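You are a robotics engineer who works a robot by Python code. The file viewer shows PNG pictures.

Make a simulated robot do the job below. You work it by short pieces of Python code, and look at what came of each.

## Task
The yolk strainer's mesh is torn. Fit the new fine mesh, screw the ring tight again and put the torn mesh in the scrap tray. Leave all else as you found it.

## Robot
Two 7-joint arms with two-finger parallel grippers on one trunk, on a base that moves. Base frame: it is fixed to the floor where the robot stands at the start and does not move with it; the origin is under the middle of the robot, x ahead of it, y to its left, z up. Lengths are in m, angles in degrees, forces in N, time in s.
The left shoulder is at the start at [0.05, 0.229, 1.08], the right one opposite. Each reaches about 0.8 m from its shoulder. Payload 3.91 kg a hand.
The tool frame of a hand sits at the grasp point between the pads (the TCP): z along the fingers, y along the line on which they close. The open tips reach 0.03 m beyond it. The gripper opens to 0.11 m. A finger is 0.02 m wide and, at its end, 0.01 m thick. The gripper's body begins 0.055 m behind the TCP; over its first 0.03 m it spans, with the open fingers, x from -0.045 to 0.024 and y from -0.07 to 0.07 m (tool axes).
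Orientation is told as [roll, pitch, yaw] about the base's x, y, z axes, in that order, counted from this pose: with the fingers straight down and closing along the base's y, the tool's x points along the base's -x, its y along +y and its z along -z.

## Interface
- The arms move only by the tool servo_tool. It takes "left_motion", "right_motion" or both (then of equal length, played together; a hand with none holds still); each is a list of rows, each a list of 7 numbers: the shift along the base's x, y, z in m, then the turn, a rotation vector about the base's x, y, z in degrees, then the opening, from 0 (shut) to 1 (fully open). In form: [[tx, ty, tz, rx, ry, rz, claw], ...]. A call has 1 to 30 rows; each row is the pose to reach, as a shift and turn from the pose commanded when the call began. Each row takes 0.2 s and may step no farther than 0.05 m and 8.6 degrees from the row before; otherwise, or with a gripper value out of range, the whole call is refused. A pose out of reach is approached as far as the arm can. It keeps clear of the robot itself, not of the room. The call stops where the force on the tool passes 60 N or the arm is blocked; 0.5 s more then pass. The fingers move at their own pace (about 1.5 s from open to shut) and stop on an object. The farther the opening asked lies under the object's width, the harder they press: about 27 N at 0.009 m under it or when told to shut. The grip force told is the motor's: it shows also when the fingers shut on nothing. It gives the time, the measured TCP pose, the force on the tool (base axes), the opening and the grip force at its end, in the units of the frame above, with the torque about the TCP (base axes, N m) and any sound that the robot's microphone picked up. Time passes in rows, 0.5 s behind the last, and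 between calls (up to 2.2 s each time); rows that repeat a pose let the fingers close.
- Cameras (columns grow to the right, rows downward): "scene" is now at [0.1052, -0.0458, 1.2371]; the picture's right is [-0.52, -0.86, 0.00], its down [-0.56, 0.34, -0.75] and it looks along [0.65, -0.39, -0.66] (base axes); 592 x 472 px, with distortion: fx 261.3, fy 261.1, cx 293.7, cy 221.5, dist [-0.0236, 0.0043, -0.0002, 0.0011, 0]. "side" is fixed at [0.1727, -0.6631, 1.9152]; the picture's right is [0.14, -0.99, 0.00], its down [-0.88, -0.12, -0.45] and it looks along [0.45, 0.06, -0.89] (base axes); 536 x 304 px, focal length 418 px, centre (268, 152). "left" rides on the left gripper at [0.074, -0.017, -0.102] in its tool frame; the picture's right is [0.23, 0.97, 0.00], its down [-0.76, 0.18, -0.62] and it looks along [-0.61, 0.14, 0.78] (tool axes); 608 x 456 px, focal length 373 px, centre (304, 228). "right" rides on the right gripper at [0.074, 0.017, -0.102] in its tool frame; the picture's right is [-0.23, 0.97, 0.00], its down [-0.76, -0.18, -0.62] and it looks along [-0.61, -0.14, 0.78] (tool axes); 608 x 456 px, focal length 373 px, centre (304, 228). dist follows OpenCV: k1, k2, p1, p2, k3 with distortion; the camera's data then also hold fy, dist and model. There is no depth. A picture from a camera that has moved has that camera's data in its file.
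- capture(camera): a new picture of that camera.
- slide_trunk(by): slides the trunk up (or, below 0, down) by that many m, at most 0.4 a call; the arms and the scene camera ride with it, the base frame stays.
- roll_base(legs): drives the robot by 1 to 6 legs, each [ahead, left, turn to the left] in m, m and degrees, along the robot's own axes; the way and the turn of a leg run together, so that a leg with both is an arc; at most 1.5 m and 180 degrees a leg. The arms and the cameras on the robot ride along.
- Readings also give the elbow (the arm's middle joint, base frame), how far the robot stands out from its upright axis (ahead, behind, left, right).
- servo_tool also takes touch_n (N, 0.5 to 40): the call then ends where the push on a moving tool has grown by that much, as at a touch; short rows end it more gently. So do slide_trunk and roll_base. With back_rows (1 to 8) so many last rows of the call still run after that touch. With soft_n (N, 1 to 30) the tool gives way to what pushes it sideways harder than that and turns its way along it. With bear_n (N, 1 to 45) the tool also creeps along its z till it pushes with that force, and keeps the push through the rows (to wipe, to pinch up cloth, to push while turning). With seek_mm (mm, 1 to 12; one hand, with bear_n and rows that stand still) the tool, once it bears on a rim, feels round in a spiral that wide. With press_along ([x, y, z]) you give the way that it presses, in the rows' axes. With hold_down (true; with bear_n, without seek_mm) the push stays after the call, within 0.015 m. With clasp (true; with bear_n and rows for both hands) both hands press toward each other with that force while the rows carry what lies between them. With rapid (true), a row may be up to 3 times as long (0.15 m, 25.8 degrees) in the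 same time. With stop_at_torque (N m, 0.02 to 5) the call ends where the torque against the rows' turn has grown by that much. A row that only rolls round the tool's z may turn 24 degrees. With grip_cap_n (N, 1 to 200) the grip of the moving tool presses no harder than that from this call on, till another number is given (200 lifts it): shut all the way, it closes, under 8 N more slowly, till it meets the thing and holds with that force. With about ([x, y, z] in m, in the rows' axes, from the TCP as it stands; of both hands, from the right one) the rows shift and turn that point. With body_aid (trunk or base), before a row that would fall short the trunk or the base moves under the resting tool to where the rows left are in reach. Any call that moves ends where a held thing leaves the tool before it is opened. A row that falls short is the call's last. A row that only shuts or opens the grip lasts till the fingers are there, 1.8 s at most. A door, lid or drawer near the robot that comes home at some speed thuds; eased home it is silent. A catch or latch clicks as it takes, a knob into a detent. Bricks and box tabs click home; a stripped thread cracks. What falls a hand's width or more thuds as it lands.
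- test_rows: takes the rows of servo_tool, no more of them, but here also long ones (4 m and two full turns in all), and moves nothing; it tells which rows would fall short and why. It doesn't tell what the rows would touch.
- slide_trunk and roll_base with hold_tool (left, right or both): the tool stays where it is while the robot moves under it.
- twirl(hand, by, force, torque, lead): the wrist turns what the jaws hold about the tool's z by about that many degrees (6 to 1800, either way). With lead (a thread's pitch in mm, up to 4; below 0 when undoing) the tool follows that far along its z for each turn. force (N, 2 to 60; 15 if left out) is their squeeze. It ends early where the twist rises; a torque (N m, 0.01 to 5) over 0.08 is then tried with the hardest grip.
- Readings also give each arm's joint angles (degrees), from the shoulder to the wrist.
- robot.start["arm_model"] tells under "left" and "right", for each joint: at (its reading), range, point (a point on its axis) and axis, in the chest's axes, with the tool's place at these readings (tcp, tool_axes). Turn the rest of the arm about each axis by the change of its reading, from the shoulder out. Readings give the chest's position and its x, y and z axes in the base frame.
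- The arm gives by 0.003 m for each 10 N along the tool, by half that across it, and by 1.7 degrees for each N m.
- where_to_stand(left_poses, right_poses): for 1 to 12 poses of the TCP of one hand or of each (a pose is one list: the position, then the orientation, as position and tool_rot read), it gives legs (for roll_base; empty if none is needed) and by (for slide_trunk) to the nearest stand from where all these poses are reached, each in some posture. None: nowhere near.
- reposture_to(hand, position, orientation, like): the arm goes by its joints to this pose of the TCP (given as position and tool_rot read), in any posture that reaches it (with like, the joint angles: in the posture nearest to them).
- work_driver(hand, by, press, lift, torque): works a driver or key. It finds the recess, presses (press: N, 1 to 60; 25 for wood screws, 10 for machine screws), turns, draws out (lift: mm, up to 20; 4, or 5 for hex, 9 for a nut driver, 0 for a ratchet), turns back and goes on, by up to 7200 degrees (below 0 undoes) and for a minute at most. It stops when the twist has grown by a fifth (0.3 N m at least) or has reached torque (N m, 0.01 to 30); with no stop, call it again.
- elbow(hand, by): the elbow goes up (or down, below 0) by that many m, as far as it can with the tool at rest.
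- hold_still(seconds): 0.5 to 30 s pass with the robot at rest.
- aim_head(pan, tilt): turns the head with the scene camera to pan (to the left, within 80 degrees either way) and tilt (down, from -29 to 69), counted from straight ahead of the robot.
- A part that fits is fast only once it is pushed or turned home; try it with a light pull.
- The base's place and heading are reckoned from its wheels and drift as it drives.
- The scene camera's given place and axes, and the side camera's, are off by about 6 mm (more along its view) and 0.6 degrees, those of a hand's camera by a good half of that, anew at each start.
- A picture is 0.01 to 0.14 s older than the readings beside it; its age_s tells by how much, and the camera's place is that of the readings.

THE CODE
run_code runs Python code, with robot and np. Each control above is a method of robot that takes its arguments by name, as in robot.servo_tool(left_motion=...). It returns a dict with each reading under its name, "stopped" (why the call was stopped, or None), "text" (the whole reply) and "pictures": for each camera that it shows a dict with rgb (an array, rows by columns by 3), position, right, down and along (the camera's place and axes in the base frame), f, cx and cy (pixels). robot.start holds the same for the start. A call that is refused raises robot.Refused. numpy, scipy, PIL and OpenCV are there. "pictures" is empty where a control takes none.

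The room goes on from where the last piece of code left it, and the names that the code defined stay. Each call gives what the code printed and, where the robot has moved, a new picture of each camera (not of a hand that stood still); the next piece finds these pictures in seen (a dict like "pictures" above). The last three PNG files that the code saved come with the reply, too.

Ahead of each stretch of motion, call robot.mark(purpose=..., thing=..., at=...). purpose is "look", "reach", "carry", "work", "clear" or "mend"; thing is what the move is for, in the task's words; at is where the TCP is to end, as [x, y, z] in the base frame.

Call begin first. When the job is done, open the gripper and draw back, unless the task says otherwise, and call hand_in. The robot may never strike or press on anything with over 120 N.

Request:
begin()

```text
The code runs in /workdir/runs/start0.
time: 0.0
left_position: [0.4153, -0.0245, 0.9763]
left_tool_rot: [-0.1, -0.1, -0.1]
left_wrist_force: [0.0, -0.2, -0.3]
left_ft_torque: [-0.01, -0.02, -0.01]
left_finger_gap: 0.1101
left_gripper_force: 0.0
left_joint angles: [81.3, 5.7, -63.9, 91.6, 81.2, -115.2, 82.0]
left_elbow: [0.3573, 0.2428, 1.042]
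right_position: [0.1912, -0.5597, 0.9737]
right_tool_rot: [0.0, -0.1, 0.0]
right_wrist_force: [-0.5, 0.5, -0.3]
right_ft_torque: [0.02, 0.02, 0.0]
right_finger_gap: 0.11
right_gripper_force: 0.1
right_joint angles: [61.3, 127.7, -62.3, 113.0, 107.3, -87.1, -10.9]
right_elbow: [-0.0968, -0.4838, 1.1757]
trunk travel left (down, up): [-0.3, 0.203]
robot x, y, heading: [0.0035, -0.0031, 0.1]
stands out: [0.461, 0.295, 0.303, 0.631]
chest position: [-0.0008, 0.0013, 1.0799]
chest axes: [[1.0, 0.0, 0.0], [0.0, 1.0, 0.0], [0.0, 0.0, 1.0]]
head pan, tilt: [-31.1, 41.1]
at 0 s; pictures: scene, right, left, side
```

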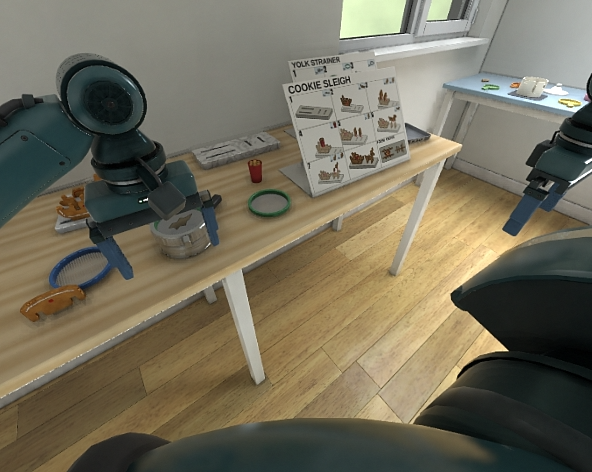

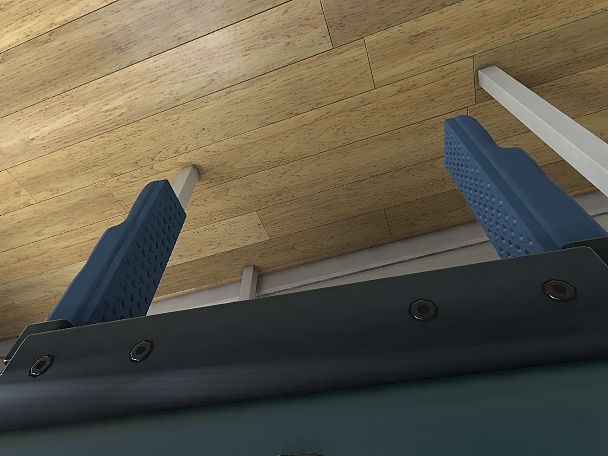

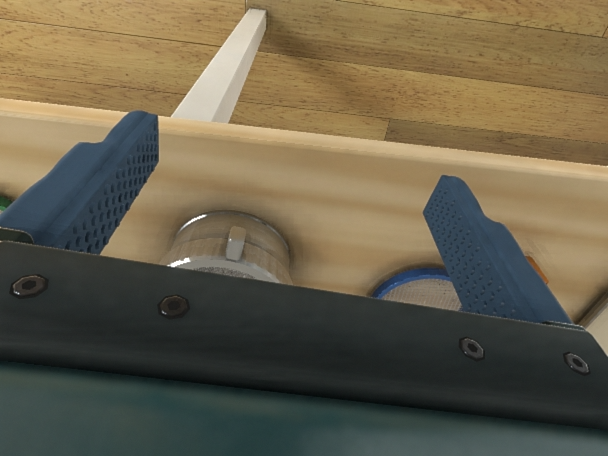

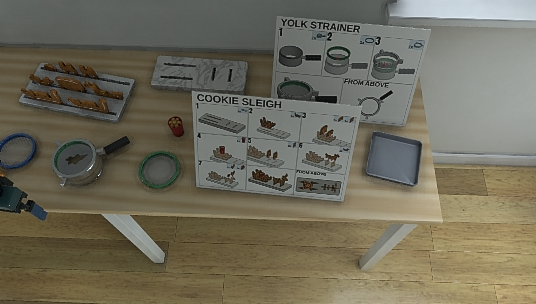

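```python
from PIL import Image
import cv2
P=robot.start['pictures']
for k,v in P.items():
    print(k,{a:(b if a!='rgb' else b.shape) for a,b in v.items()})
def crop(p,box,s,name):
    im=Image.fromarray(p['rgb']).crop(box)
    im=im.resize((int(im.width*s),int(im.height*s)),Image.LANCZOS); im.save(name)
crop(P['side'],(260,0,450,140),6,'a.png')
crop(P['side'],(0,90,210,220),6,'b.png')
crop(P['scene'],(0,130,320,340),4,'c.png')
print(robot.start.keys())
```

```text
scene {'position': array([ 0.1052, -0.0458,  1.2371]), 'right': array([-0.5159, -0.8566,  0.    ]), 'down': array([-0.5634,  0.3394, -0.7532]), 'along': array([ 0.6452, -0.3886, -0.6577]), 'f': 261.3, 'cx': 293.7, 'cy': 221.5, 'fy': 261.1, 'dist': array([-0.0236,  0.0043, -0.0002,  0.0011,  0.    ]), 'model': 'radial', 'age_s': 0.023, 'rgb': (472, 592, 3)}
right {'position': array([ 0.1167, -0.5438,  1.0743]), 'right': array([ 2.260e-01,  9.741e-01, -2.000e-04]), 'down': array([ 0.7618, -0.1766,  0.6233]), 'along': array([ 0.6071, -0.141 , -0.782 ]), 'f': 372.8, 'cx': 304.0, 'cy': 228.0, 'age_s': 0.018, 'rgb': (456, 608, 3)}
left {'position': array([ 0.3428, -0.043 ,  1.0771]), 'right': array([-2.271e-01,  9.738e-01,  9.000e-04]), 'down': array([0.7612, 0.177 , 0.6239]), 'along': array([ 0.6074,  0.1424, -0.7816]), 'f': 372.8, 'cx': 304.0, 'cy': 228.0, 'age_s': 0.03, 'rgb': (456, 608, 3)}
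side {'position': array([ 0.1727, -0.6631,  1.9152]), 'right': array([ 0.1368, -0.9906,  0.    ]), 'down': array([-0.8829, -0.1219, -0.4535]), 'along': array([ 0.4493,  0.062 , -0.8912]), 'f': 417.6, 'cx': 268.0, 'cy': 152.0, 'age_s': 0.093, 'rgb': (304, 536, 3)}
dict_keys(['stopped', 'text', 'time', 'left_position', 'left_tool_rot', 'left_wrist_force', 'left_ft_torque', 'left_finger_gap', 'left_gripper_force', 'left_joint angles', 'left_elbow', 'right_position', 'right_tool_rot', 'right_wrist_force', 'right_ft_torque', 'right_finger_gap', 'right_gripper_force', 'right_joint angles', 'right_elbow', 'trunk travel left (down, up)', 'robot x, y, heading', 'stands out', 'chest position', 'chest axes', 'head pan, tilt', 'pictures', 'arm_model'])
at 0 s; pictures: a.png, b.png, c.png
```

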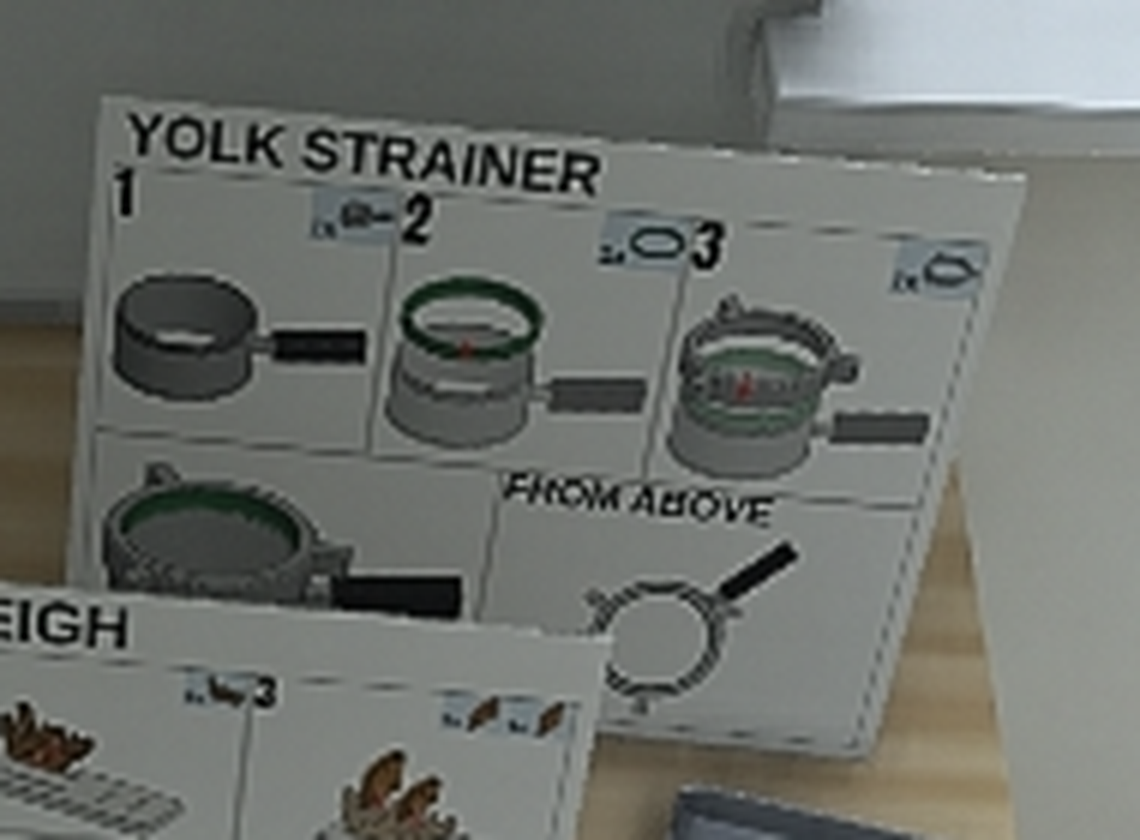

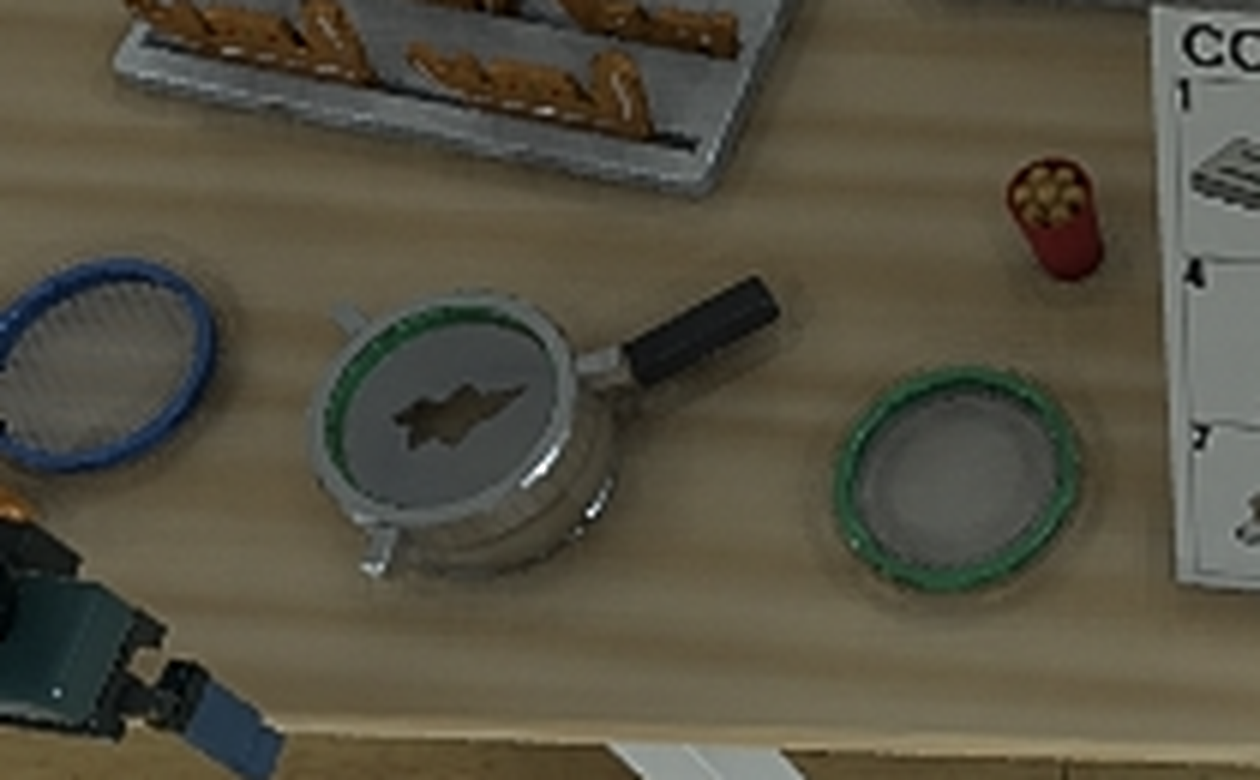

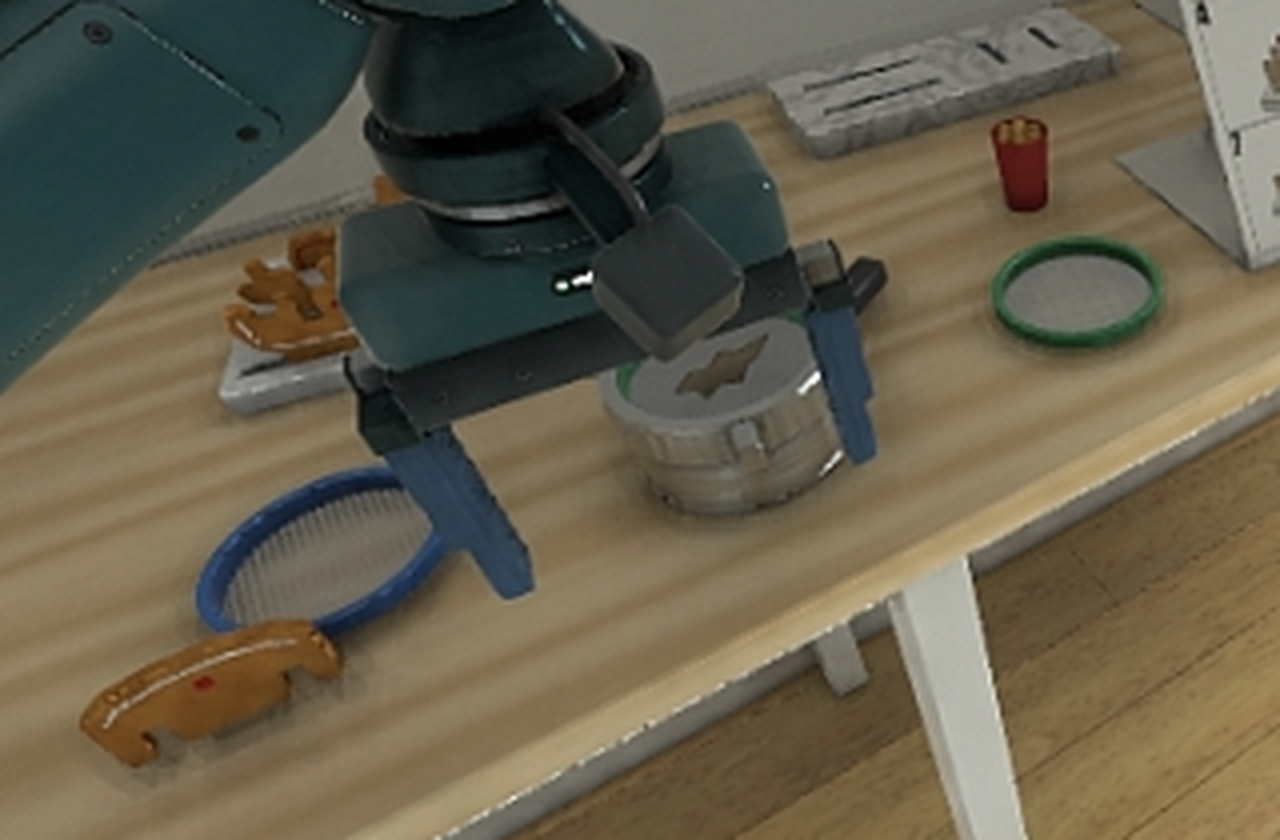

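```python
def ray(p,u,v):
    if 'dist' in p:
        K=np.array([[p['f'],0,p['cx']],[0,p.get('fy',p['f']),p['cy']],[0,0,1]])
        x,y=cv2.undistortPoints(np.array([[[u,v]]],float),K,np.array(p['dist']))[0,0]
    else:
        x,y=(u-p['cx'])/p['f'],(v-p['cy'])/p['f']
    d=np.array(p['along'])+x*np.array(p['right'])+y*np.array(p['down'])
    return np.array(p['position']),d/np.linalg.norm(d)
def onz(p,u,v,z):
    o,d=ray(p,u,v); return o+d*(z-o[2])/d[2]
def tri(*obs):
    A=np.zeros((3,3));b=np.zeros(3);R=[]
    for p,u,v in obs:
        o,d=ray(p,u,v);M=np.eye(3)-np.outer(d,d);A+=M;b+=M@o;R.append((o,M))
    X=np.linalg.solve(A,b)
    return X.round(4),[round(float(np.linalg.norm(M@(X-o))),4) for o,M in R]
def proj(p,X):
    X=np.atleast_2d(X)-np.array(p['position'])
    c=np.stack([X@np.array(p['right']),X@np.array(p['down']),X@np.array(p['along'])],1)
    if 'dist' in p:
        K=np.array([[p['f'],0,p['cx']],[0,p.get('fy',p['f']),p['cy']],[0,0,1]])
        return cv2.projectPoints(c,np.zeros(3),np.zeros(3),K,np.array(p['dist']))[0][:,0]
    return np.stack([p['cx']+p['f']*c[:,0]/c[:,2],p['cy']+p['f']*c[:,1]/c[:,2]],1)
S=P['side'];C=P['scene'];L=P['left']
sb=lambda x,y:(S,x/6-.5,90+y/6-.5)
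sc=lambda x,y:(C,x/4-.5,130+y/4-.5)
print('green',tri(sb(958,478),sc(1078,291)))
print('tear tip',tri(sb(527,385),sc(768,335)))
print('cup top',tri(sb(1050,195),sc(1020,130)))
print('handle end',tri(sb(768,295),sc(872,265)))
print('lug front',tri(sb(372,570),sc(750,437),(L,236,235)))
print('table corner',tri((S,441,221),(C,461,145)))
crop(S,(340,110,460,230),6,'a.png')
crop(L,(130,180,330,300),5,'b.png')
crop(C,(270,40,470,210),5,'c.png')
print(robot.start['arm_model'])
```

```text
green (array([ 0.6298, -0.2814,  0.8095]), [0.0018, 0.0018])
tear tip (array([ 0.6308, -0.0826,  0.854 ]), [0.0018, 0.0018])
cup top (array([ 0.7627, -0.3054,  0.8629]), [0.001, 0.001])
handle end (array([ 0.7091, -0.1669,  0.8242]), [0.0006, 0.0006])
lug front (array([ 0.5241, -0.0524,  0.8718]), [0.0009, 0.0028, 0.0036])
table corner (array([ 0.5858, -1.0881,  0.8021]), [0.0017, 0.0017])
{'left': {'at': [81.34, 5.7, -63.92, 91.62, 81.23, -115.17, 81.97], 'range': [[-66.0, 170.0], [-23.0, 147.0], [-147.0, 147.0], [2.0, 144.0], [-164.0, 164.0], [-115.0, 115.0], [-172.0, 172.0]], 'point': [[0.05, 0.1646, 0.0], [0.05, 0.229, 0.0], [0.1415, 0.2382, -0.0139], [0.358, 0.2419, -0.038], [0.3899, 0.1574, 0.0], [0.4157, -0.0255, 0.0868], [0.4157, -0.0255, 0.0318]], 'axis': [[0.0, -1.0, 0.0], [0.1507, 0.0, 0.9886], [-0.9837, -0.0993, 0.1499], [-0.0922, -0.4374, -0.8945], [-0.1265, 0.8962, -0.4252], [-0.9902, -0.1398, -0.0001], [-0.0001, -0.0001, 1.0]], 'slides': [False, False, False, False, False, False, False], 'tcp': [0.4158, -0.0255, -0.1032], 'tool_axes': [[-1.0, -0.0001, -0.0001], [-0.0001, 1.0, 0.0001], [0.0001, 0.0001, -1.0]]}, 'right': {'at': [61.27, 127.7, -62.35, 113.05, 107.32, -87.1, -10.89], 'range': [[-66.0, 170.0], [-23.0, 147.0], [-147.0, 147.0], [2.0, 144.0], [-164.0, 164.0], [-115.0,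 115.0], [-172.0, 172.0]], 'point': [[0.05, -0.1646, 0.0], [0.05, -0.229, 0.0], [0.0001, -0.3026, 0.0273], [-0.0995, -0.4851, 0.0925], [-0.0087, -0.522, 0.0936], [0.1914, -0.5605, 0.0833], [0.1914, -0.5605, 0.0283]], 'axis': [[0.0, -1.0, 0.0], [-0.4806, 0.0, -0.8769], [-0.5363, -0.7912, 0.2939], [0.1037, 0.2838, 0.9532], [0.9807, -0.1887, -0.0505], [-0.1889, -0.982, 0.0006], [0.0, -0.0006, -1.0]], 'slides': [False, False, False, False, False, False, False], 'tcp': [0.1914, -0.5606, -0.1067], 'tool_axes': [[-1.0, 0.0, 0.0], [0.0, 1.0, -0.0006], [0.0, -0.0006, -1.0]]}}
at 0 s; pictures: a.png, b.png, c.png
```

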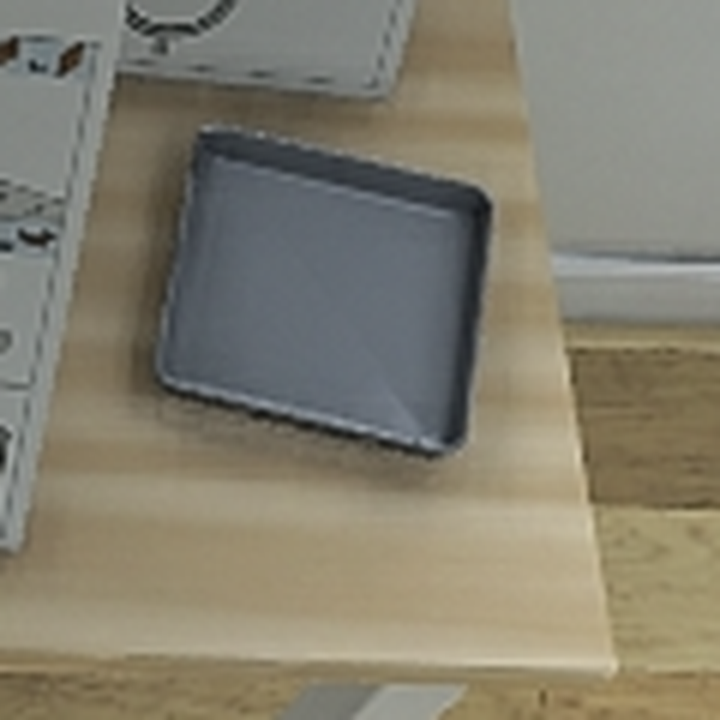

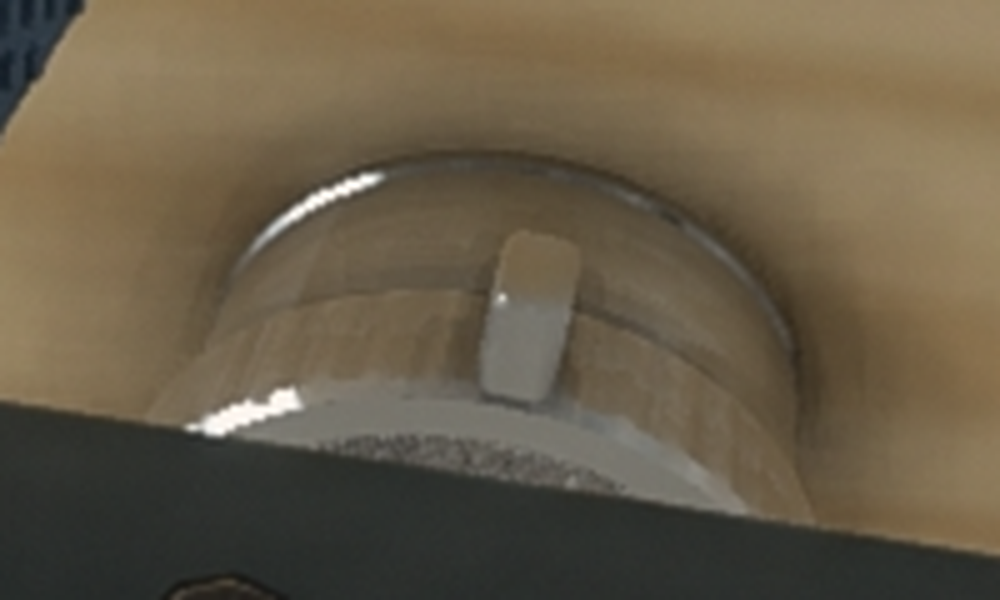

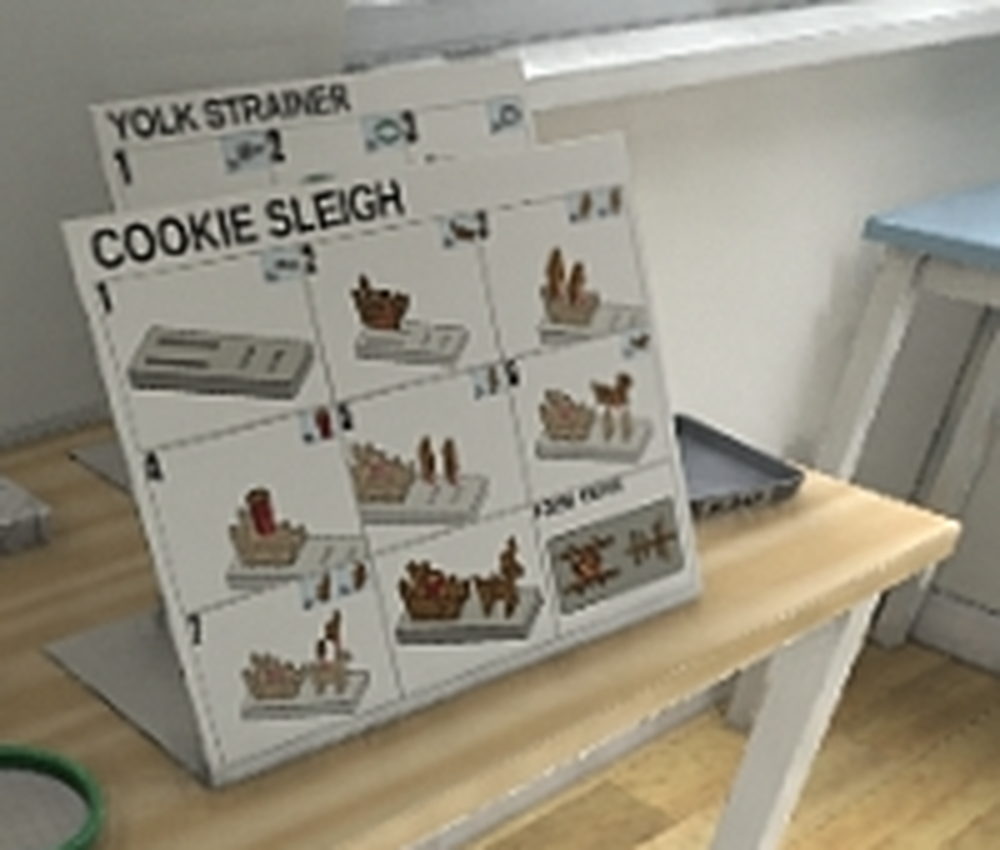

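```python
from scipy.optimize import least_squares
def fitc(obs,x0,fixz=None):
    def res(x):
        z=x[3] if fixz is None else fixz
        return [np.linalg.norm(onz(p,u,v,z)[:2]-x[:2])-x[2] for p,u,v in obs]
    r=least_squares(res,x0 if fixz is None else x0[:3]); return r.x.round(4),np.abs(r.fun).max().round(4)
lb=lambda x,y:(L,130+x/5-.5,180+y/5-.5)
ringS=[sb(*a) for a in [(308,440),(325,372),(385,312),(460,290),(535,310),(577,370),(565,440),(510,500),(430,527),(350,510)]]
ringC=[sc(*a) for a in [(600,390),(620,418),(680,432),(760,415),(810,385)]]
ringL=[lb(*a) for a in [(300,400),(400,388),(560,410),(660,452),(740,505)]]
print(fitc(ringS+ringC+ringL,[.6,-.06,.06,.86]))
print(fitc(ringS+ringL,[.6,-.06,.06,.86]))
bot=[lb(*a) for a in [(235,275),(300,200),(400,158),(480,150),(600,172),(700,228),(770,300),(797,355)]]+[sc(*a) for a in [(650,495),(700,513),(770,508),(830,478)]]+[sb(*a) for a in [(470,573),(550,548),(605,495)]]
print('bottom',fitc(bot,[.6,-.06,.06,.80]))
g=[sb(*a) for a in [(836,490),(860,415),(920,372),(985,366),(1050,395),(1080,455),(1062,530),(1010,577),(940,592),(870,565)]]+[sc(*a) for a in [(992,295),(1015,255),(1078,236),(1140,250),(1165,288),(1140,330),(1078,348),(1015,335)]]
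print('green',fitc(g,[.63,-.28,.05,.81]))
gi=[sb(*a) for a in [(325,440),(345,375),(400,322),(465,305),(530,325),(558,375),(545,435),(495,490),(430,510),(360,495)]]
print('ring inner',fitc(gi,[.6,-.06,.05],.87))
for n,a,z in [('lugF',(372,570),.865),('lugL',(340,312),.865),('lugR',(620,355),.865),('h0',(630,365),.835),('h1',(768,295),.835)]:
    print(n,onz(*sb(*a),z).round(4))
for a in [(200,128),(495,195),(460,460),(155,385)]:
    print(onz(S,340+a[0]/6,110+a[1]/6,.825).round(3))
print('card',onz(S,196,187,.8),onz(S,343,201,.8),tri((S,192,91),(C,283,84)),tri((S,361,106),(C,395,66)))
print('edge',onz(S,50,210,.8),onz(S,441,221,.8),onz(C,0,402,.8))
print('blue',onz(*sb(100,365),.81),onz(*sc(330,550),.81),'cookie',onz(*sc(135,765),.8),onz(*sc(340,675),.8))
print('rack',onz(*sb(115,75),.8),onz(*sb(705,198),.8))
```

```text
(array([ 0.6098, -0.0539,  0.062 ,  0.8675]), np.float64(0.0029))
(array([ 0.6098, -0.0536,  0.0619,  0.8681]), np.float64(0.0013))
bottom (array([ 0.611 , -0.0535,  0.0574,  0.7976]), np.float64(0.0058))
green (array([ 0.6307, -0.2813,  0.0608,  0.8105]), np.float64(0.0048))
ring inner (array([ 0.6092, -0.0545,  0.0532]), np.float64(0.0012))
lugF [ 0.5274 -0.0483  0.865 ]
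lugL [0.6527 0.0144 0.865 ]
lugR [ 0.6486 -0.125   0.865 ]
h0 [ 0.6576 -0.1162  0.835 ]
h1 [ 0.7043 -0.1713  0.835 ]
[ 0.835 -0.891  0.825]
[ 0.816 -1.037  0.825]
[ 0.671 -1.016  0.825]
[ 0.69  -0.873  0.825]
card [ 0.59481568 -0.39597255  0.8       ] [ 0.60993199 -0.81686059  0.8       ] (array([ 0.741 , -0.3963,  1.0672]), [0.0006, 0.0006]) (array([ 0.7515, -0.8099,  1.069 ]), [0.0016, 0.0016])
edge [ 0.47103519 -0.00603988  0.8       ] [ 0.58835079 -1.0884797   0.8       ] [0.4132355  0.26497611 0.8       ]
blue [0.6328861  0.15688334 0.81      ] [0.62914523 0.15818308 0.81      ] cookie [0.54320598 0.23912806 0.8       ] [0.54933534 0.15790167 0.8       ]
rack [0.80343245 0.22709344 0.8       ] [ 0.7726437 -0.106512   0.8      ]
at 0 s; pictures: none, as the robot has not moved
```

```python
from scipy.spatial.transform import Rotation as Rot
print('leg',onz(C,252,384,0),onz(C,264,383,0),onz(S,163,262,0),onz(L,257,12,0))
print('leg2',onz(C,394,275,0),onz(S,362,268,0))
c0=np.array([.610,-.054])
def pol(r,a,z,c=None):
    c=c0 if c is None else c
    return np.array([c[0]+r*np.cos(np.radians(a)),c[1]+r*np.sin(np.radians(a)),z])
lp=[list(pol(.073,a,.885))+[0,0,a-180] for a in (58,120,178,195)]
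rp=[list(pol(.125,-51,.84))+[0,0,129],list(pol(.125,-51,.93))+[0,0,129],list(pol(.055,-51,.89))+[0,0,129],[.665,-.325,.835,0,0,129]]
print(robot.where_to_stand(left_poses=lp,right_poses=rp))
crop(C,(0,230,592,472),2,'a.png')
```

```text
leg [ 0.51469766 -0.0860448   0.        ] [ 0.4921284  -0.13134596  0.        ] [ 0.51823311 -0.13446229  0.        ] [ 0.52651795 -0.12112881  0.        ]
leg2 [ 0.60863498 -1.03320743  0.        ] [ 0.61487833 -1.02995968  0.        ]
{'stopped': None, 'text': 'legs: [[0.225, 0.075, 0.0]]\nby: 0.0', 'legs': [[0.225, 0.075, 0.0]], 'by': 0.0, 'pictures': {}}
at 0 s; pictures: scene, side, a.png
```

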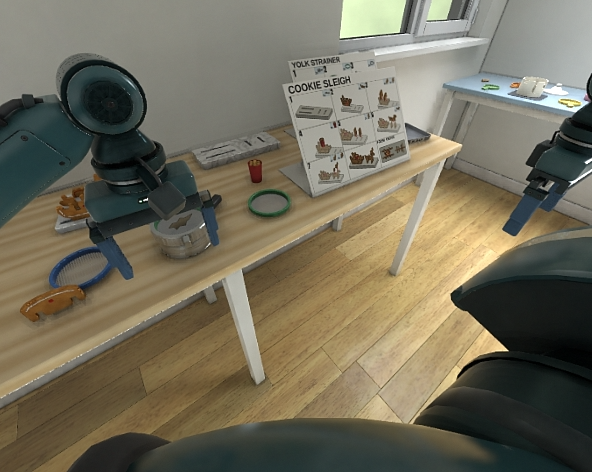

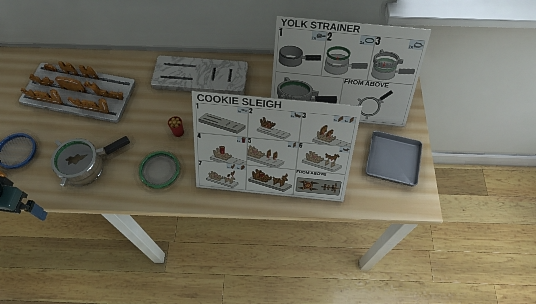

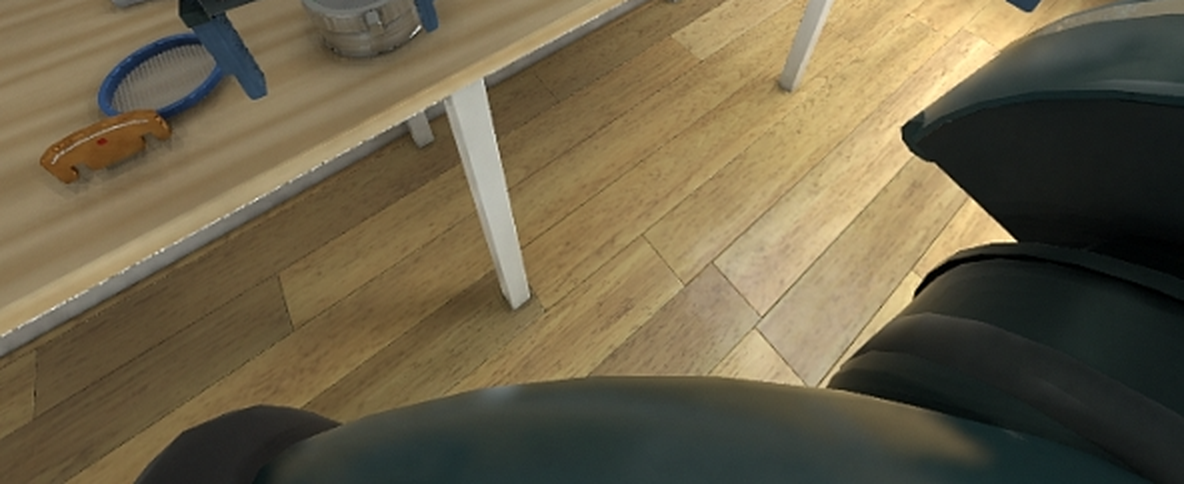

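```python
AM=robot.start['arm_model']
R0=np.diag([-1.,1,-1])
def Rt(rpy): return Rot.from_euler('xyz',rpy,degrees=True).as_matrix()@R0
def fk(h,q):
    m=AM[h];T=np.eye(4);pts=[]
    for i in range(7):
        p=np.array(m['point'][i]);a=np.array(m['axis'][i]);a=a/np.linalg.norm(a)
        pts.append(T[:3,:3]@p+T[:3,3])
        R=Rot.from_rotvec(a*np.radians(q[i]-m['at'][i])).as_matrix()
        Ti=np.eye(4);Ti[:3,:3]=R;Ti[:3,3]=p-R@p;T=T@Ti
    return T[:3,:3]@np.array(m['tcp'])+T[:3,3],T[:3,:3]@np.array(m['tool_axes']).T,pts
def ik(h,pos,R,stand,q0=None):
    bx,by,hd,cz=stand
    Rb=Rot.from_euler('z',hd,degrees=True).as_matrix()
    p=Rb.T@(np.array(pos)-[bx,by,cz]);Rr=Rb.T@R
    rg=np.array(AM[h]['range']);mid=rg.mean(1);hw=(rg[:,1]-rg[:,0])/2
    def res(q):
        a,B,_=fk(h,q)
        return np.r_[(a-p)*1000,Rot.from_matrix(B@Rr.T).as_rotvec()*300,((q-mid)/hw)**3*.5]
    r=least_squares(res,np.array([50,40,-50,70,70,-70,0.]) if q0 is None else q0,bounds=(rg[:,0],rg[:,1]))
    el=Rb@fk(h,r.x)[2][3]+[bx,by,cz]
    return r.x.round(0),round(float(np.linalg.norm(r.fun[:6])),1),el.round(2)
for st in [(.17,-.08,6,1.08),(.17,-.08,6,1.18),(.18,-.10,10,1.15)]:
    print(st)
    for p in lp: print(' L',*ik('left',p[:3],Rt(p[3:]),st))
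    for p in rp: print(' R',*ik('right',p[:3],Rt(p[3:]),st))
```

```text
(0.17, -0.08, 6, 1.08)
 L [ 95.  18. -98.  85.  95. -84. -61.] 0.0 [0.49 0.26 1.1 ]
 L [  98.   24. -100.  105.   95.  -82.   14.] 0.0 [0.47 0.29 1.12]
 L [  99.   14. -100.  106.   96.  -81.   83.] 0.0 [0.49 0.24 1.12]
 L [ 98.  10. -99. 103.  96. -81. 100.] 0.0 [0.5  0.22 1.12]
 R [ 88.  29. -96.  86.  89. -83. -66.] 0.0 [ 0.54 -0.41  1.07]
 R [101.  29. -99.  87. 100. -87. -67.] 0.0 [ 0.53 -0.41  1.13]
 R [ 97.  24. -99.  93.  96. -84. -55.] 0.0 [ 0.54 -0.38  1.11]
 R [ 84.  58. -92.  99.  86. -84. -81.] 0.0 [ 0.45 -0.53  1.06]
(0.17, -0.08, 6, 1.18)
 L [ 81.  17. -96.  82.  82. -80. -62.] 0.0 [0.48 0.25 1.13]
 L [ 82.  23. -99. 101.  80. -79.  14.] 0.0 [0.47 0.29 1.13]
 L [  82.   14. -101.  103.   79.  -79.   83.] 0.0 [0.49 0.24 1.13]
 L [  81.   10. -100.  100.   80.  -80.  100.] 0.0 [0.5  0.22 1.13]
 R [ 73.  27. -92.  80.  77. -78. -68.] 0.0 [ 0.53 -0.4   1.1 ]
 R [ 87.  29. -96.  86.  88. -82. -66.] 0.0 [ 0.54 -0.41  1.16]
 R [ 82.  23. -97.  89.  82. -80. -55.] 0.0 [ 0.54 -0.37  1.13]
 R [ 66.  54. -85.  93.  75. -76. -83.] 0.0 [ 0.45 -0.52  1.1 ]
(0.18, -0.1, 10, 1.15)
 L [ 85.  16. -97.  83.  86. -81. -64.] 0.0 [0.48 0.25 1.12]
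 L [  87.   22. -100.  103.   84.  -80.   12.] 0.0 [0.46 0.28 1.13]
 L [  87.   13. -101.  106.   84.  -79.   81.] 0.0 [0.48 0.24 1.13]
 L [  87.    9. -101.  102.   85.  -80.   99.] 0.0 [0.49 0.22 1.13]
 R [ 77.  32. -94.  88.  80. -79. -62.] 0.0 [ 0.56 -0.42  1.09]
 R [ 91.  33. -97.  92.  91. -83. -60.] 0.0 [ 0.56 -0.42  1.15]
 R [ 86.  26. -98.  95.  86. -81. -49.] 0.0 [ 0.57 -0.38  1.13]
 R [ 69.  60. -86. 102.  77. -78. -77.] 0.0 [ 0.47 -0.55  1.09]
at 0 s; pictures: none, as the robot has not moved
```

```python
def show(r):
    print(r['text'])
    global last; last=r
robot.mark(purpose='reach',thing='yolk strainer',at=[0.58,-0.05,1.05])
r=robot.slide_trunk(by=0.07)
r=robot.roll_base(legs=[[0.16,-0.075,6.0]]);show(r)
r=robot.aim_head(pan=-8,tilt=48);show(r)
```

```text
time: 3.2
left_position: [0.5792, -0.047, 1.0474]
left_tool_rot: [0.0, -0.1, 6.1]
left_wrist_force: [-0.7, -0.6, 0.2]
left_ft_torque: [-0.03, 0.0, 0.03]
left_finger_gap: 0.1101
left_gripper_force: 0.0
left_joint angles: [81.5, 5.7, -63.9, 91.5, 81.4, -115.2, 82.0]
left_elbow: [0.4922, 0.213, 1.1114]
right_position: [0.4127, -0.6034, 1.0423]
right_tool_rot: [0.0, 0.0, 5.9]
right_wrist_force: [-0.1, -0.2, -1.3]
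right_ft_torque: [0.0, 0.04, 0.02]
right_finger_gap: 0.11
right_gripper_force: 0.1
right_joint angles: [61.0, 127.8, -62.1, 113.0, 107.5, -87.2, -11.0]
right_elbow: [0.1165, -0.5573, 1.2402]
trunk travel left (down, up): [-0.369, 0.134]
robot x, y, heading: [0.166, -0.0656, 6.2]
stands out: [0.461, 0.295, 0.303, 0.631]
chest position: [0.1626, -0.0653, 1.1479]
chest axes: [[0.9945, 0.1049, -0.0004], [-0.1049, 0.9945, 0.0001], [0.0004, -0.0001, 1.0]]
head pan, tilt: [-31.1, 41.1]
time: 4.4
left_position: [0.5796, -0.047, 1.0476]
left_tool_rot: [0.0, -0.1, 6.1]
left_wrist_force: [0.5, -0.3, 0.2]
left_ft_torque: [0.0, 0.02, 0.0]
left_finger_gap: 0.1101
left_gripper_force: 0.1
left_joint angles: [81.5, 5.7, -63.9, 91.5, 81.4, -115.3, 82.0]
left_elbow: [0.4944, 0.216, 1.1116]
right_position: [0.4131, -0.6036, 1.0426]
right_tool_rot: [0.0, 0.0, 5.9]
right_wrist_force: [0.7, -0.3, -0.2]
right_ft_torque: [0.0, 0.02, -0.04]
right_finger_gap: 0.11
right_gripper_force: 0.1
right_joint angles: [61.0, 127.8, -62.1, 113.0, 107.5, -87.2, -11.0]
right_elbow: [0.1165, -0.5573, 1.2402]
trunk travel left (down, up): [-0.369, 0.134]
robot x, y, heading: [0.1621, -0.0653, 5.9]
stands out: [0.461, 0.295, 0.303, 0.631]
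chest position: [0.1629, -0.0655, 1.1479]
chest axes: [[0.9945, 0.105, 0.0], [-0.105, 0.9945, 0.0], [0.0, 0.0, 1.0]]
head pan, tilt: [-8.1, 48.0]
at 4 s; pictures: scene, right, left, side
```

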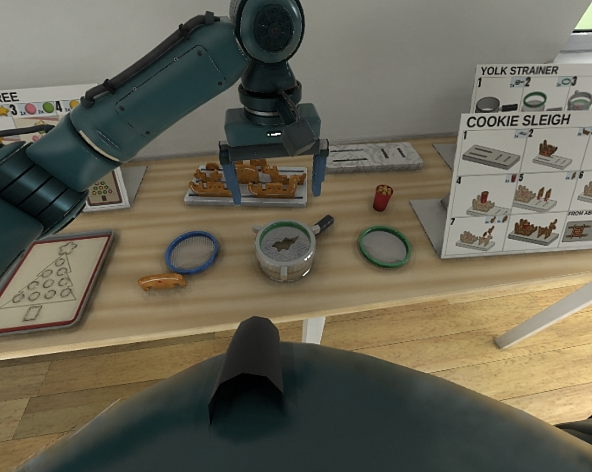

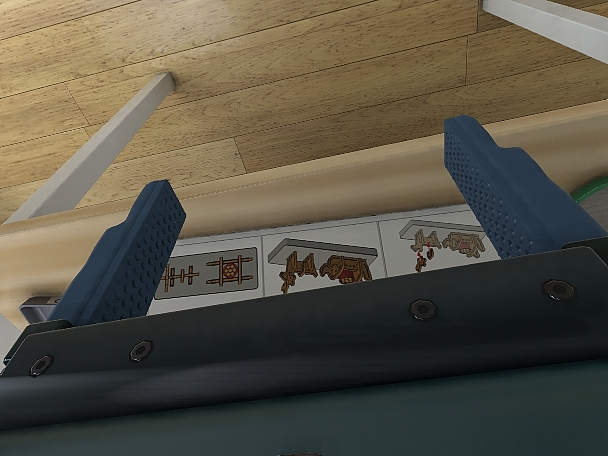

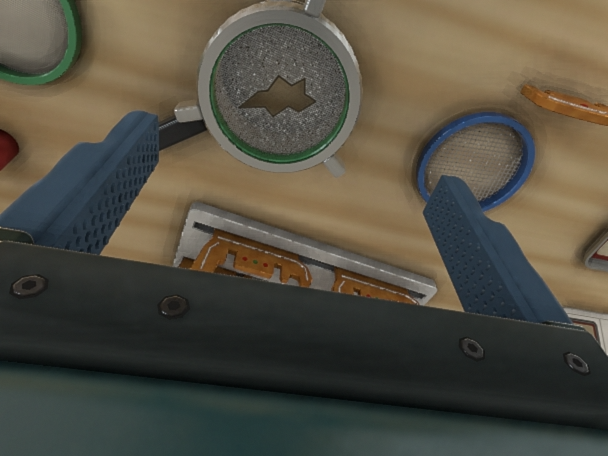

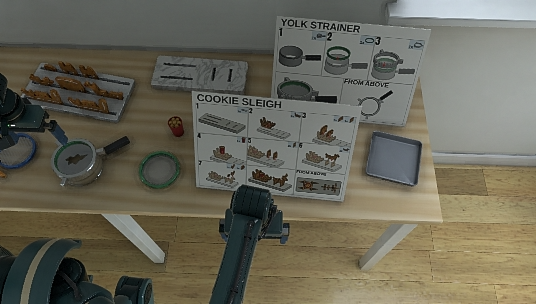

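```python
L1=seen['left'];C1=seen['scene'];S1=seen['side']
crop(L1,(150,0,390,190),5,'a.png')
crop(C1,(235,195,425,295),7,'b.png')
crop(L1,(0,0,110,110),6,'c.png')
```

```text
at 4 s; pictures: a.png, b.png, c.png
```

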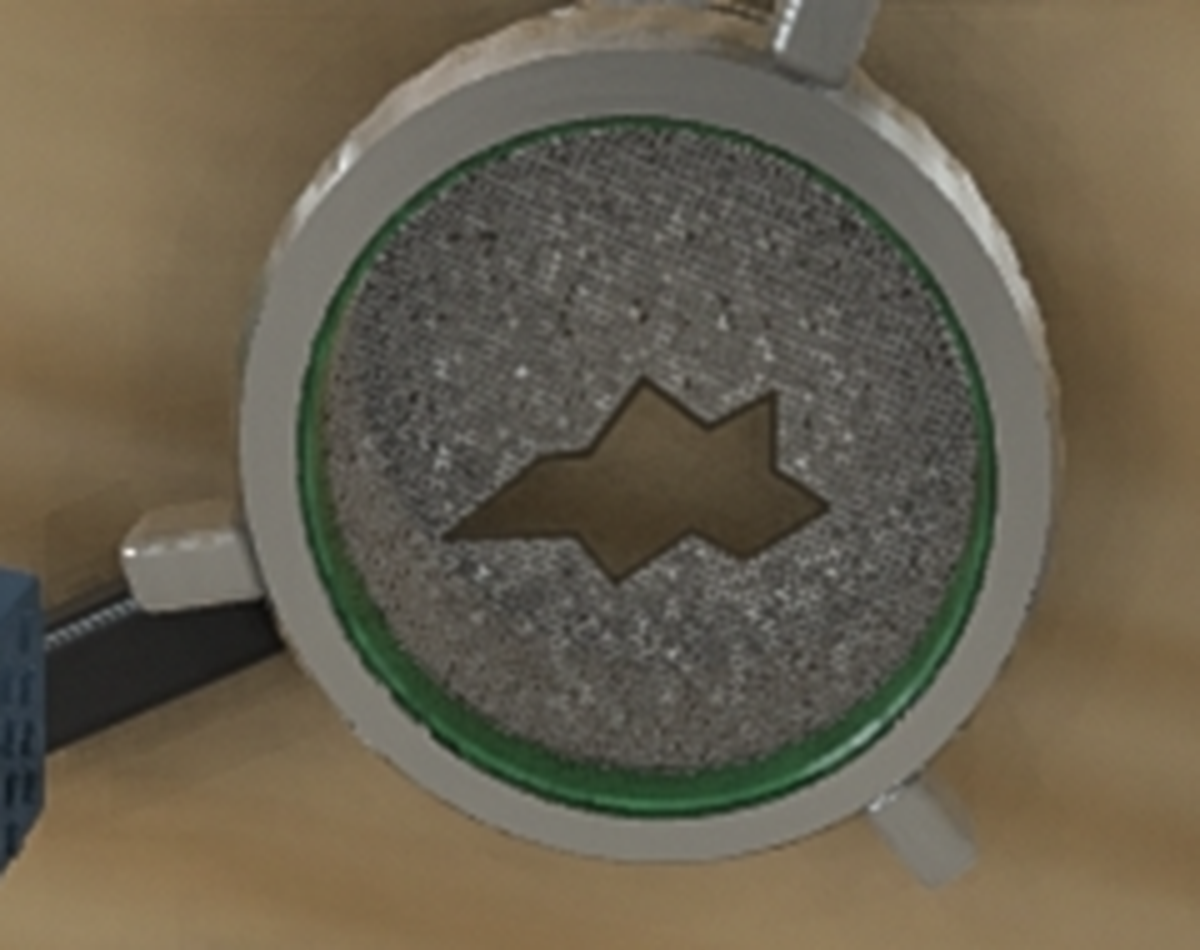

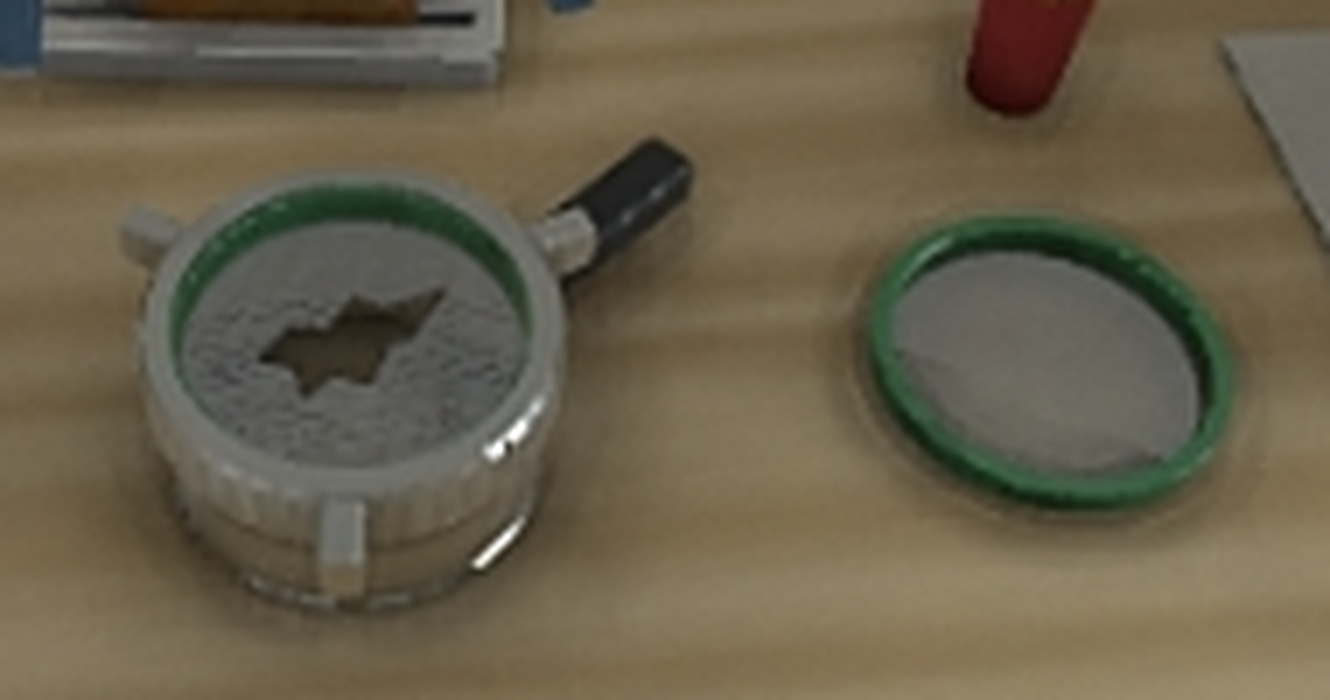

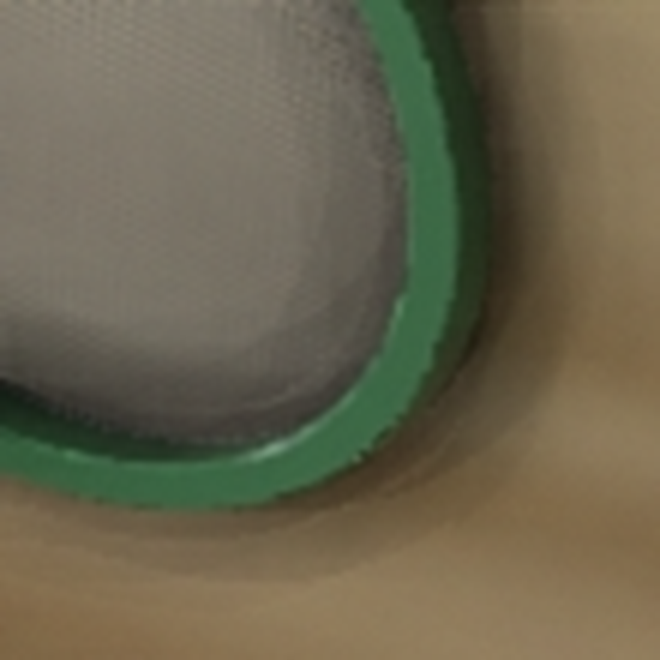

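```python
def cr(p,x0,y0,s): return lambda x,y:(p,x0+x/s-.5,y0+y/s-.5)
la=cr(L1,150,0,5);ca=cr(C1,235,195,7)
inner=[la(*a) for a in [(297,450),(325,310),(410,195),(520,133),(635,114),(780,148),(900,232),(975,350),(998,475),(970,610),(900,722),(790,795),(665,818),(520,790),(400,705),(322,580)]]
outer=[la(*a) for a in [(238,450),(270,290),(360,160),(500,72),(640,46),(900,135),(1010,280),(1053,470),(1020,640),(930,765),(800,840),(665,862),(500,828),(360,740),(275,610)]]
for z in (.864,.868,.872): print(z,fitc(inner,[.61,-.05,.05],z),fitc(outer,[.61,-.05,.06],z))
print('with first left view',fitc(outer+ringL,[.61,-.05,.06,.868]))
print('tear',tri(la(443,540),ca(443,287),sb(527,385)),tri(la(828,508),ca(258,358)))
print('lugF root',tri(la(775,62),lb(482,385)),tri(la(843,84),lb(545,402)))
def pa(X,c=None):
    c=c0 if c is None else c
    d=X[:2]-c[:2];return round(float(np.hypot(*d)),4),round(float(np.degrees(np.arctan2(d[1],d[0]))),1)
for n,pts in [('R',[(122,548),(140,612),(238,528),(260,597)]),('L',[(925,890),(978,855),(868,812),(918,778)]),('F',[(775,62),(843,84)])]:
    print(n,[pa(onz(*la(*a),.866)) for a in pts])
print('hend top',tri(ca(657,138),sb(755,277),sc(858,258)),tri(ca(692,165),sb(780,310),sc(886,262)))
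print('handle edges',[onz(*la(*a),.832).round(4) for a in [(50,640),(135,603)]],[onz(*la(*a),.832).round(4) for a in [(50,752),(280,645)]])
print('lug tip F',[onz(*lb(*a),.866).round(4) for a in [(497,298),(573,312)]], [onz(*lb(*a),.85).round(4) for a in [(505,235),(580,245)]])
lg=cr(L1,0,0,6)
go=[lg(*a) for a in [(400,0),(440,100),(460,220),(440,350),(365,455),(270,500),(170,510),(60,497)]]
gi=[lg(*a) for a in [(358,0),(395,100),(410,220),(395,330),(340,415),(250,455),(150,463),(40,445)]]
for z in (.808,.812): print(z,fitc(go,[.63,-.28,.05],z),fitc(gi,[.63,-.28,.05],z))
```

```text
0.864 (array([ 0.6105, -0.0563,  0.0535]), np.float64(0.0005)) (array([ 0.6109, -0.056 ,  0.0621]), np.float64(0.0009))
0.868 (array([ 0.609 , -0.0565,  0.0527]), np.float64(0.0005)) (array([ 0.6094, -0.0562,  0.0612]), np.float64(0.0009))
0.872 (array([ 0.6076, -0.0567,  0.052 ]), np.float64(0.0005)) (array([ 0.608 , -0.0564,  0.0603]), np.float64(0.0009))
with first left view (array([ 0.6097, -0.0559,  0.0614,  0.8672]), np.float64(0.0012))
tear (array([ 0.6275, -0.0855,  0.8603]), [0.0004, 0.002, 0.002]) (array([ 0.6042, -0.0297,  0.8555]), [0.0007, 0.0007])
lugF root (array([ 0.5475, -0.0573,  0.8663]), [0.0005, 0.0005]) (array([ 0.5467, -0.0477,  0.8685]), [0.0008, 0.0008])
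R [(0.0839, -67.3), (0.0846, -60.3), (0.0653, -69.0), (0.0651, -59.3)]
L [(0.0791, 52.3), (0.0789, 60.4), (0.0606, 51.9), (0.0606, 61.7)]
F [(0.0627, -176.6), (0.0634, 174.9)]
hend top (array([ 0.7132, -0.1623,  0.8314]), [0.0037, 0.0022, 0.0027]) (array([ 0.7008, -0.1763,  0.8286]), [0.0012, 0.0007, 0.001])
handle edges [array([ 0.6797, -0.1487,  0.832 ]), array([ 0.6678, -0.1352,  0.832 ])] [array([ 0.7022, -0.1465,  0.832 ]), array([ 0.6673, -0.1097,  0.832 ])]
lug tip F [array([ 0.5297, -0.0564,  0.866 ]), array([ 0.5299, -0.0451,  0.866 ])] [array([ 0.5308, -0.0576,  0.85  ]), array([ 0.5301, -0.046 ,  0.85  ])]
0.808 (array([ 0.634 , -0.2865,  0.0586]), np.float64(0.0004)) (array([ 0.6341, -0.2851,  0.0515]), np.float64(0.0005))
0.812 (array([ 0.6326, -0.2839,  0.0579]), np.float64(0.0004)) (array([ 0.6326, -0.2826,  0.0509]), np.float64(0.0005))
at 4 s; pictures: none, as the robot has not moved
```

```python
c0=np.array([.6092,-.0562])
cmd={}
def sync(r,hs=('left','right')):
    for h in hs:
        cmd[h]=dict(p=np.array(r[h+'_position'],float),R=Rt(r[h+'_tool_rot']),g=cmd.get(h,{}).get('g',1.0))
sync(last)
def mkrows(h,poses):
    p0,Ra=cmd[h]['p'],cmd[h]['R']
    return [[*map(float,np.array(p)-p0),*map(float,np.degrees(Rot.from_matrix(R@Ra.T).as_rotvec())),float(g)] for p,R,g in poses]
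def ease(n,a=.2):
    t=(np.arange(n)+.5)/n
    v=np.minimum(1,np.minimum(t,1-t)/a+.15);s=np.cumsum(v);return s/s[-1]
def bez(ctrl,t):
    c=[np.array(x,float) for x in ctrl]
    while len(c)>1: c=[a*(1-t)+b*t for a,b in zip(c[:-1],c[1:])]
    return c[0]
def path(h,ctrl,R1,g,n,start=None,rot=(0,1)):
    p0,Ra=(cmd[h]['p'],cmd[h]['R']) if start is None else start[:2]
    rv=Rot.from_matrix(R1@Ra.T).as_rotvec()
    return [(bez([p0]+list(ctrl),t),Rot.from_rotvec(rv*np.clip((t-rot[0])/(rot[1]-rot[0]),0,1)).as_matrix()@Ra,g) for t in ease(n)]
def brief(r):
    print('t',r['time'],'stopped:',r['stopped'])
    for l in r['text'].split('\n'):
        if not l.startswith(('time','trunk','robot x','stands','chest','head')): print('  ',l)
def go(left=None,right=None,quiet=False,**kw):
    global last
    a={}
    if left and right:
        n=max(len(left),len(right));left=left+[left[-1]]*(n-len(left));right=right+[right[-1]]*(n-len(right))
    if left: a['left_motion']=mkrows('left',left)
    if right: a['right_motion']=mkrows('right',right)
    r=robot.servo_tool(**a,**kw);last=r
    for h,ps in (('left',left),('right',right)):
        if ps:
            cmd[h]=dict(p=np.array(ps[-1][0],float),R=ps[-1][1],g=ps[-1][2])
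            if r['stopped'] or 'soft_n' in kw or 'bear_n' in kw: sync(r,(h,))
    if not quiet: brief(r)
    return r
def test(left=None,right=None):
    a={}
    if left: a['left_motion']=mkrows('left',left)
    if right: a['right_motion']=mkrows('right',right)
    print(robot.test_rows(**a)['text'])
Rz=lambda y:Rt([0,0,y])
Lp=path('left',[[.62,.02,1.04],pol(.074,56.5,.925)],Rz(56.5-180),.36,20)
Rp=path('right',[[.52,-.32,1.04],pol(.125,-49,.905)],Rz(131),.5,20)
test(Lp,Rp)
```

```text
every row is in reach
at 4 s; pictures: scene, side
```

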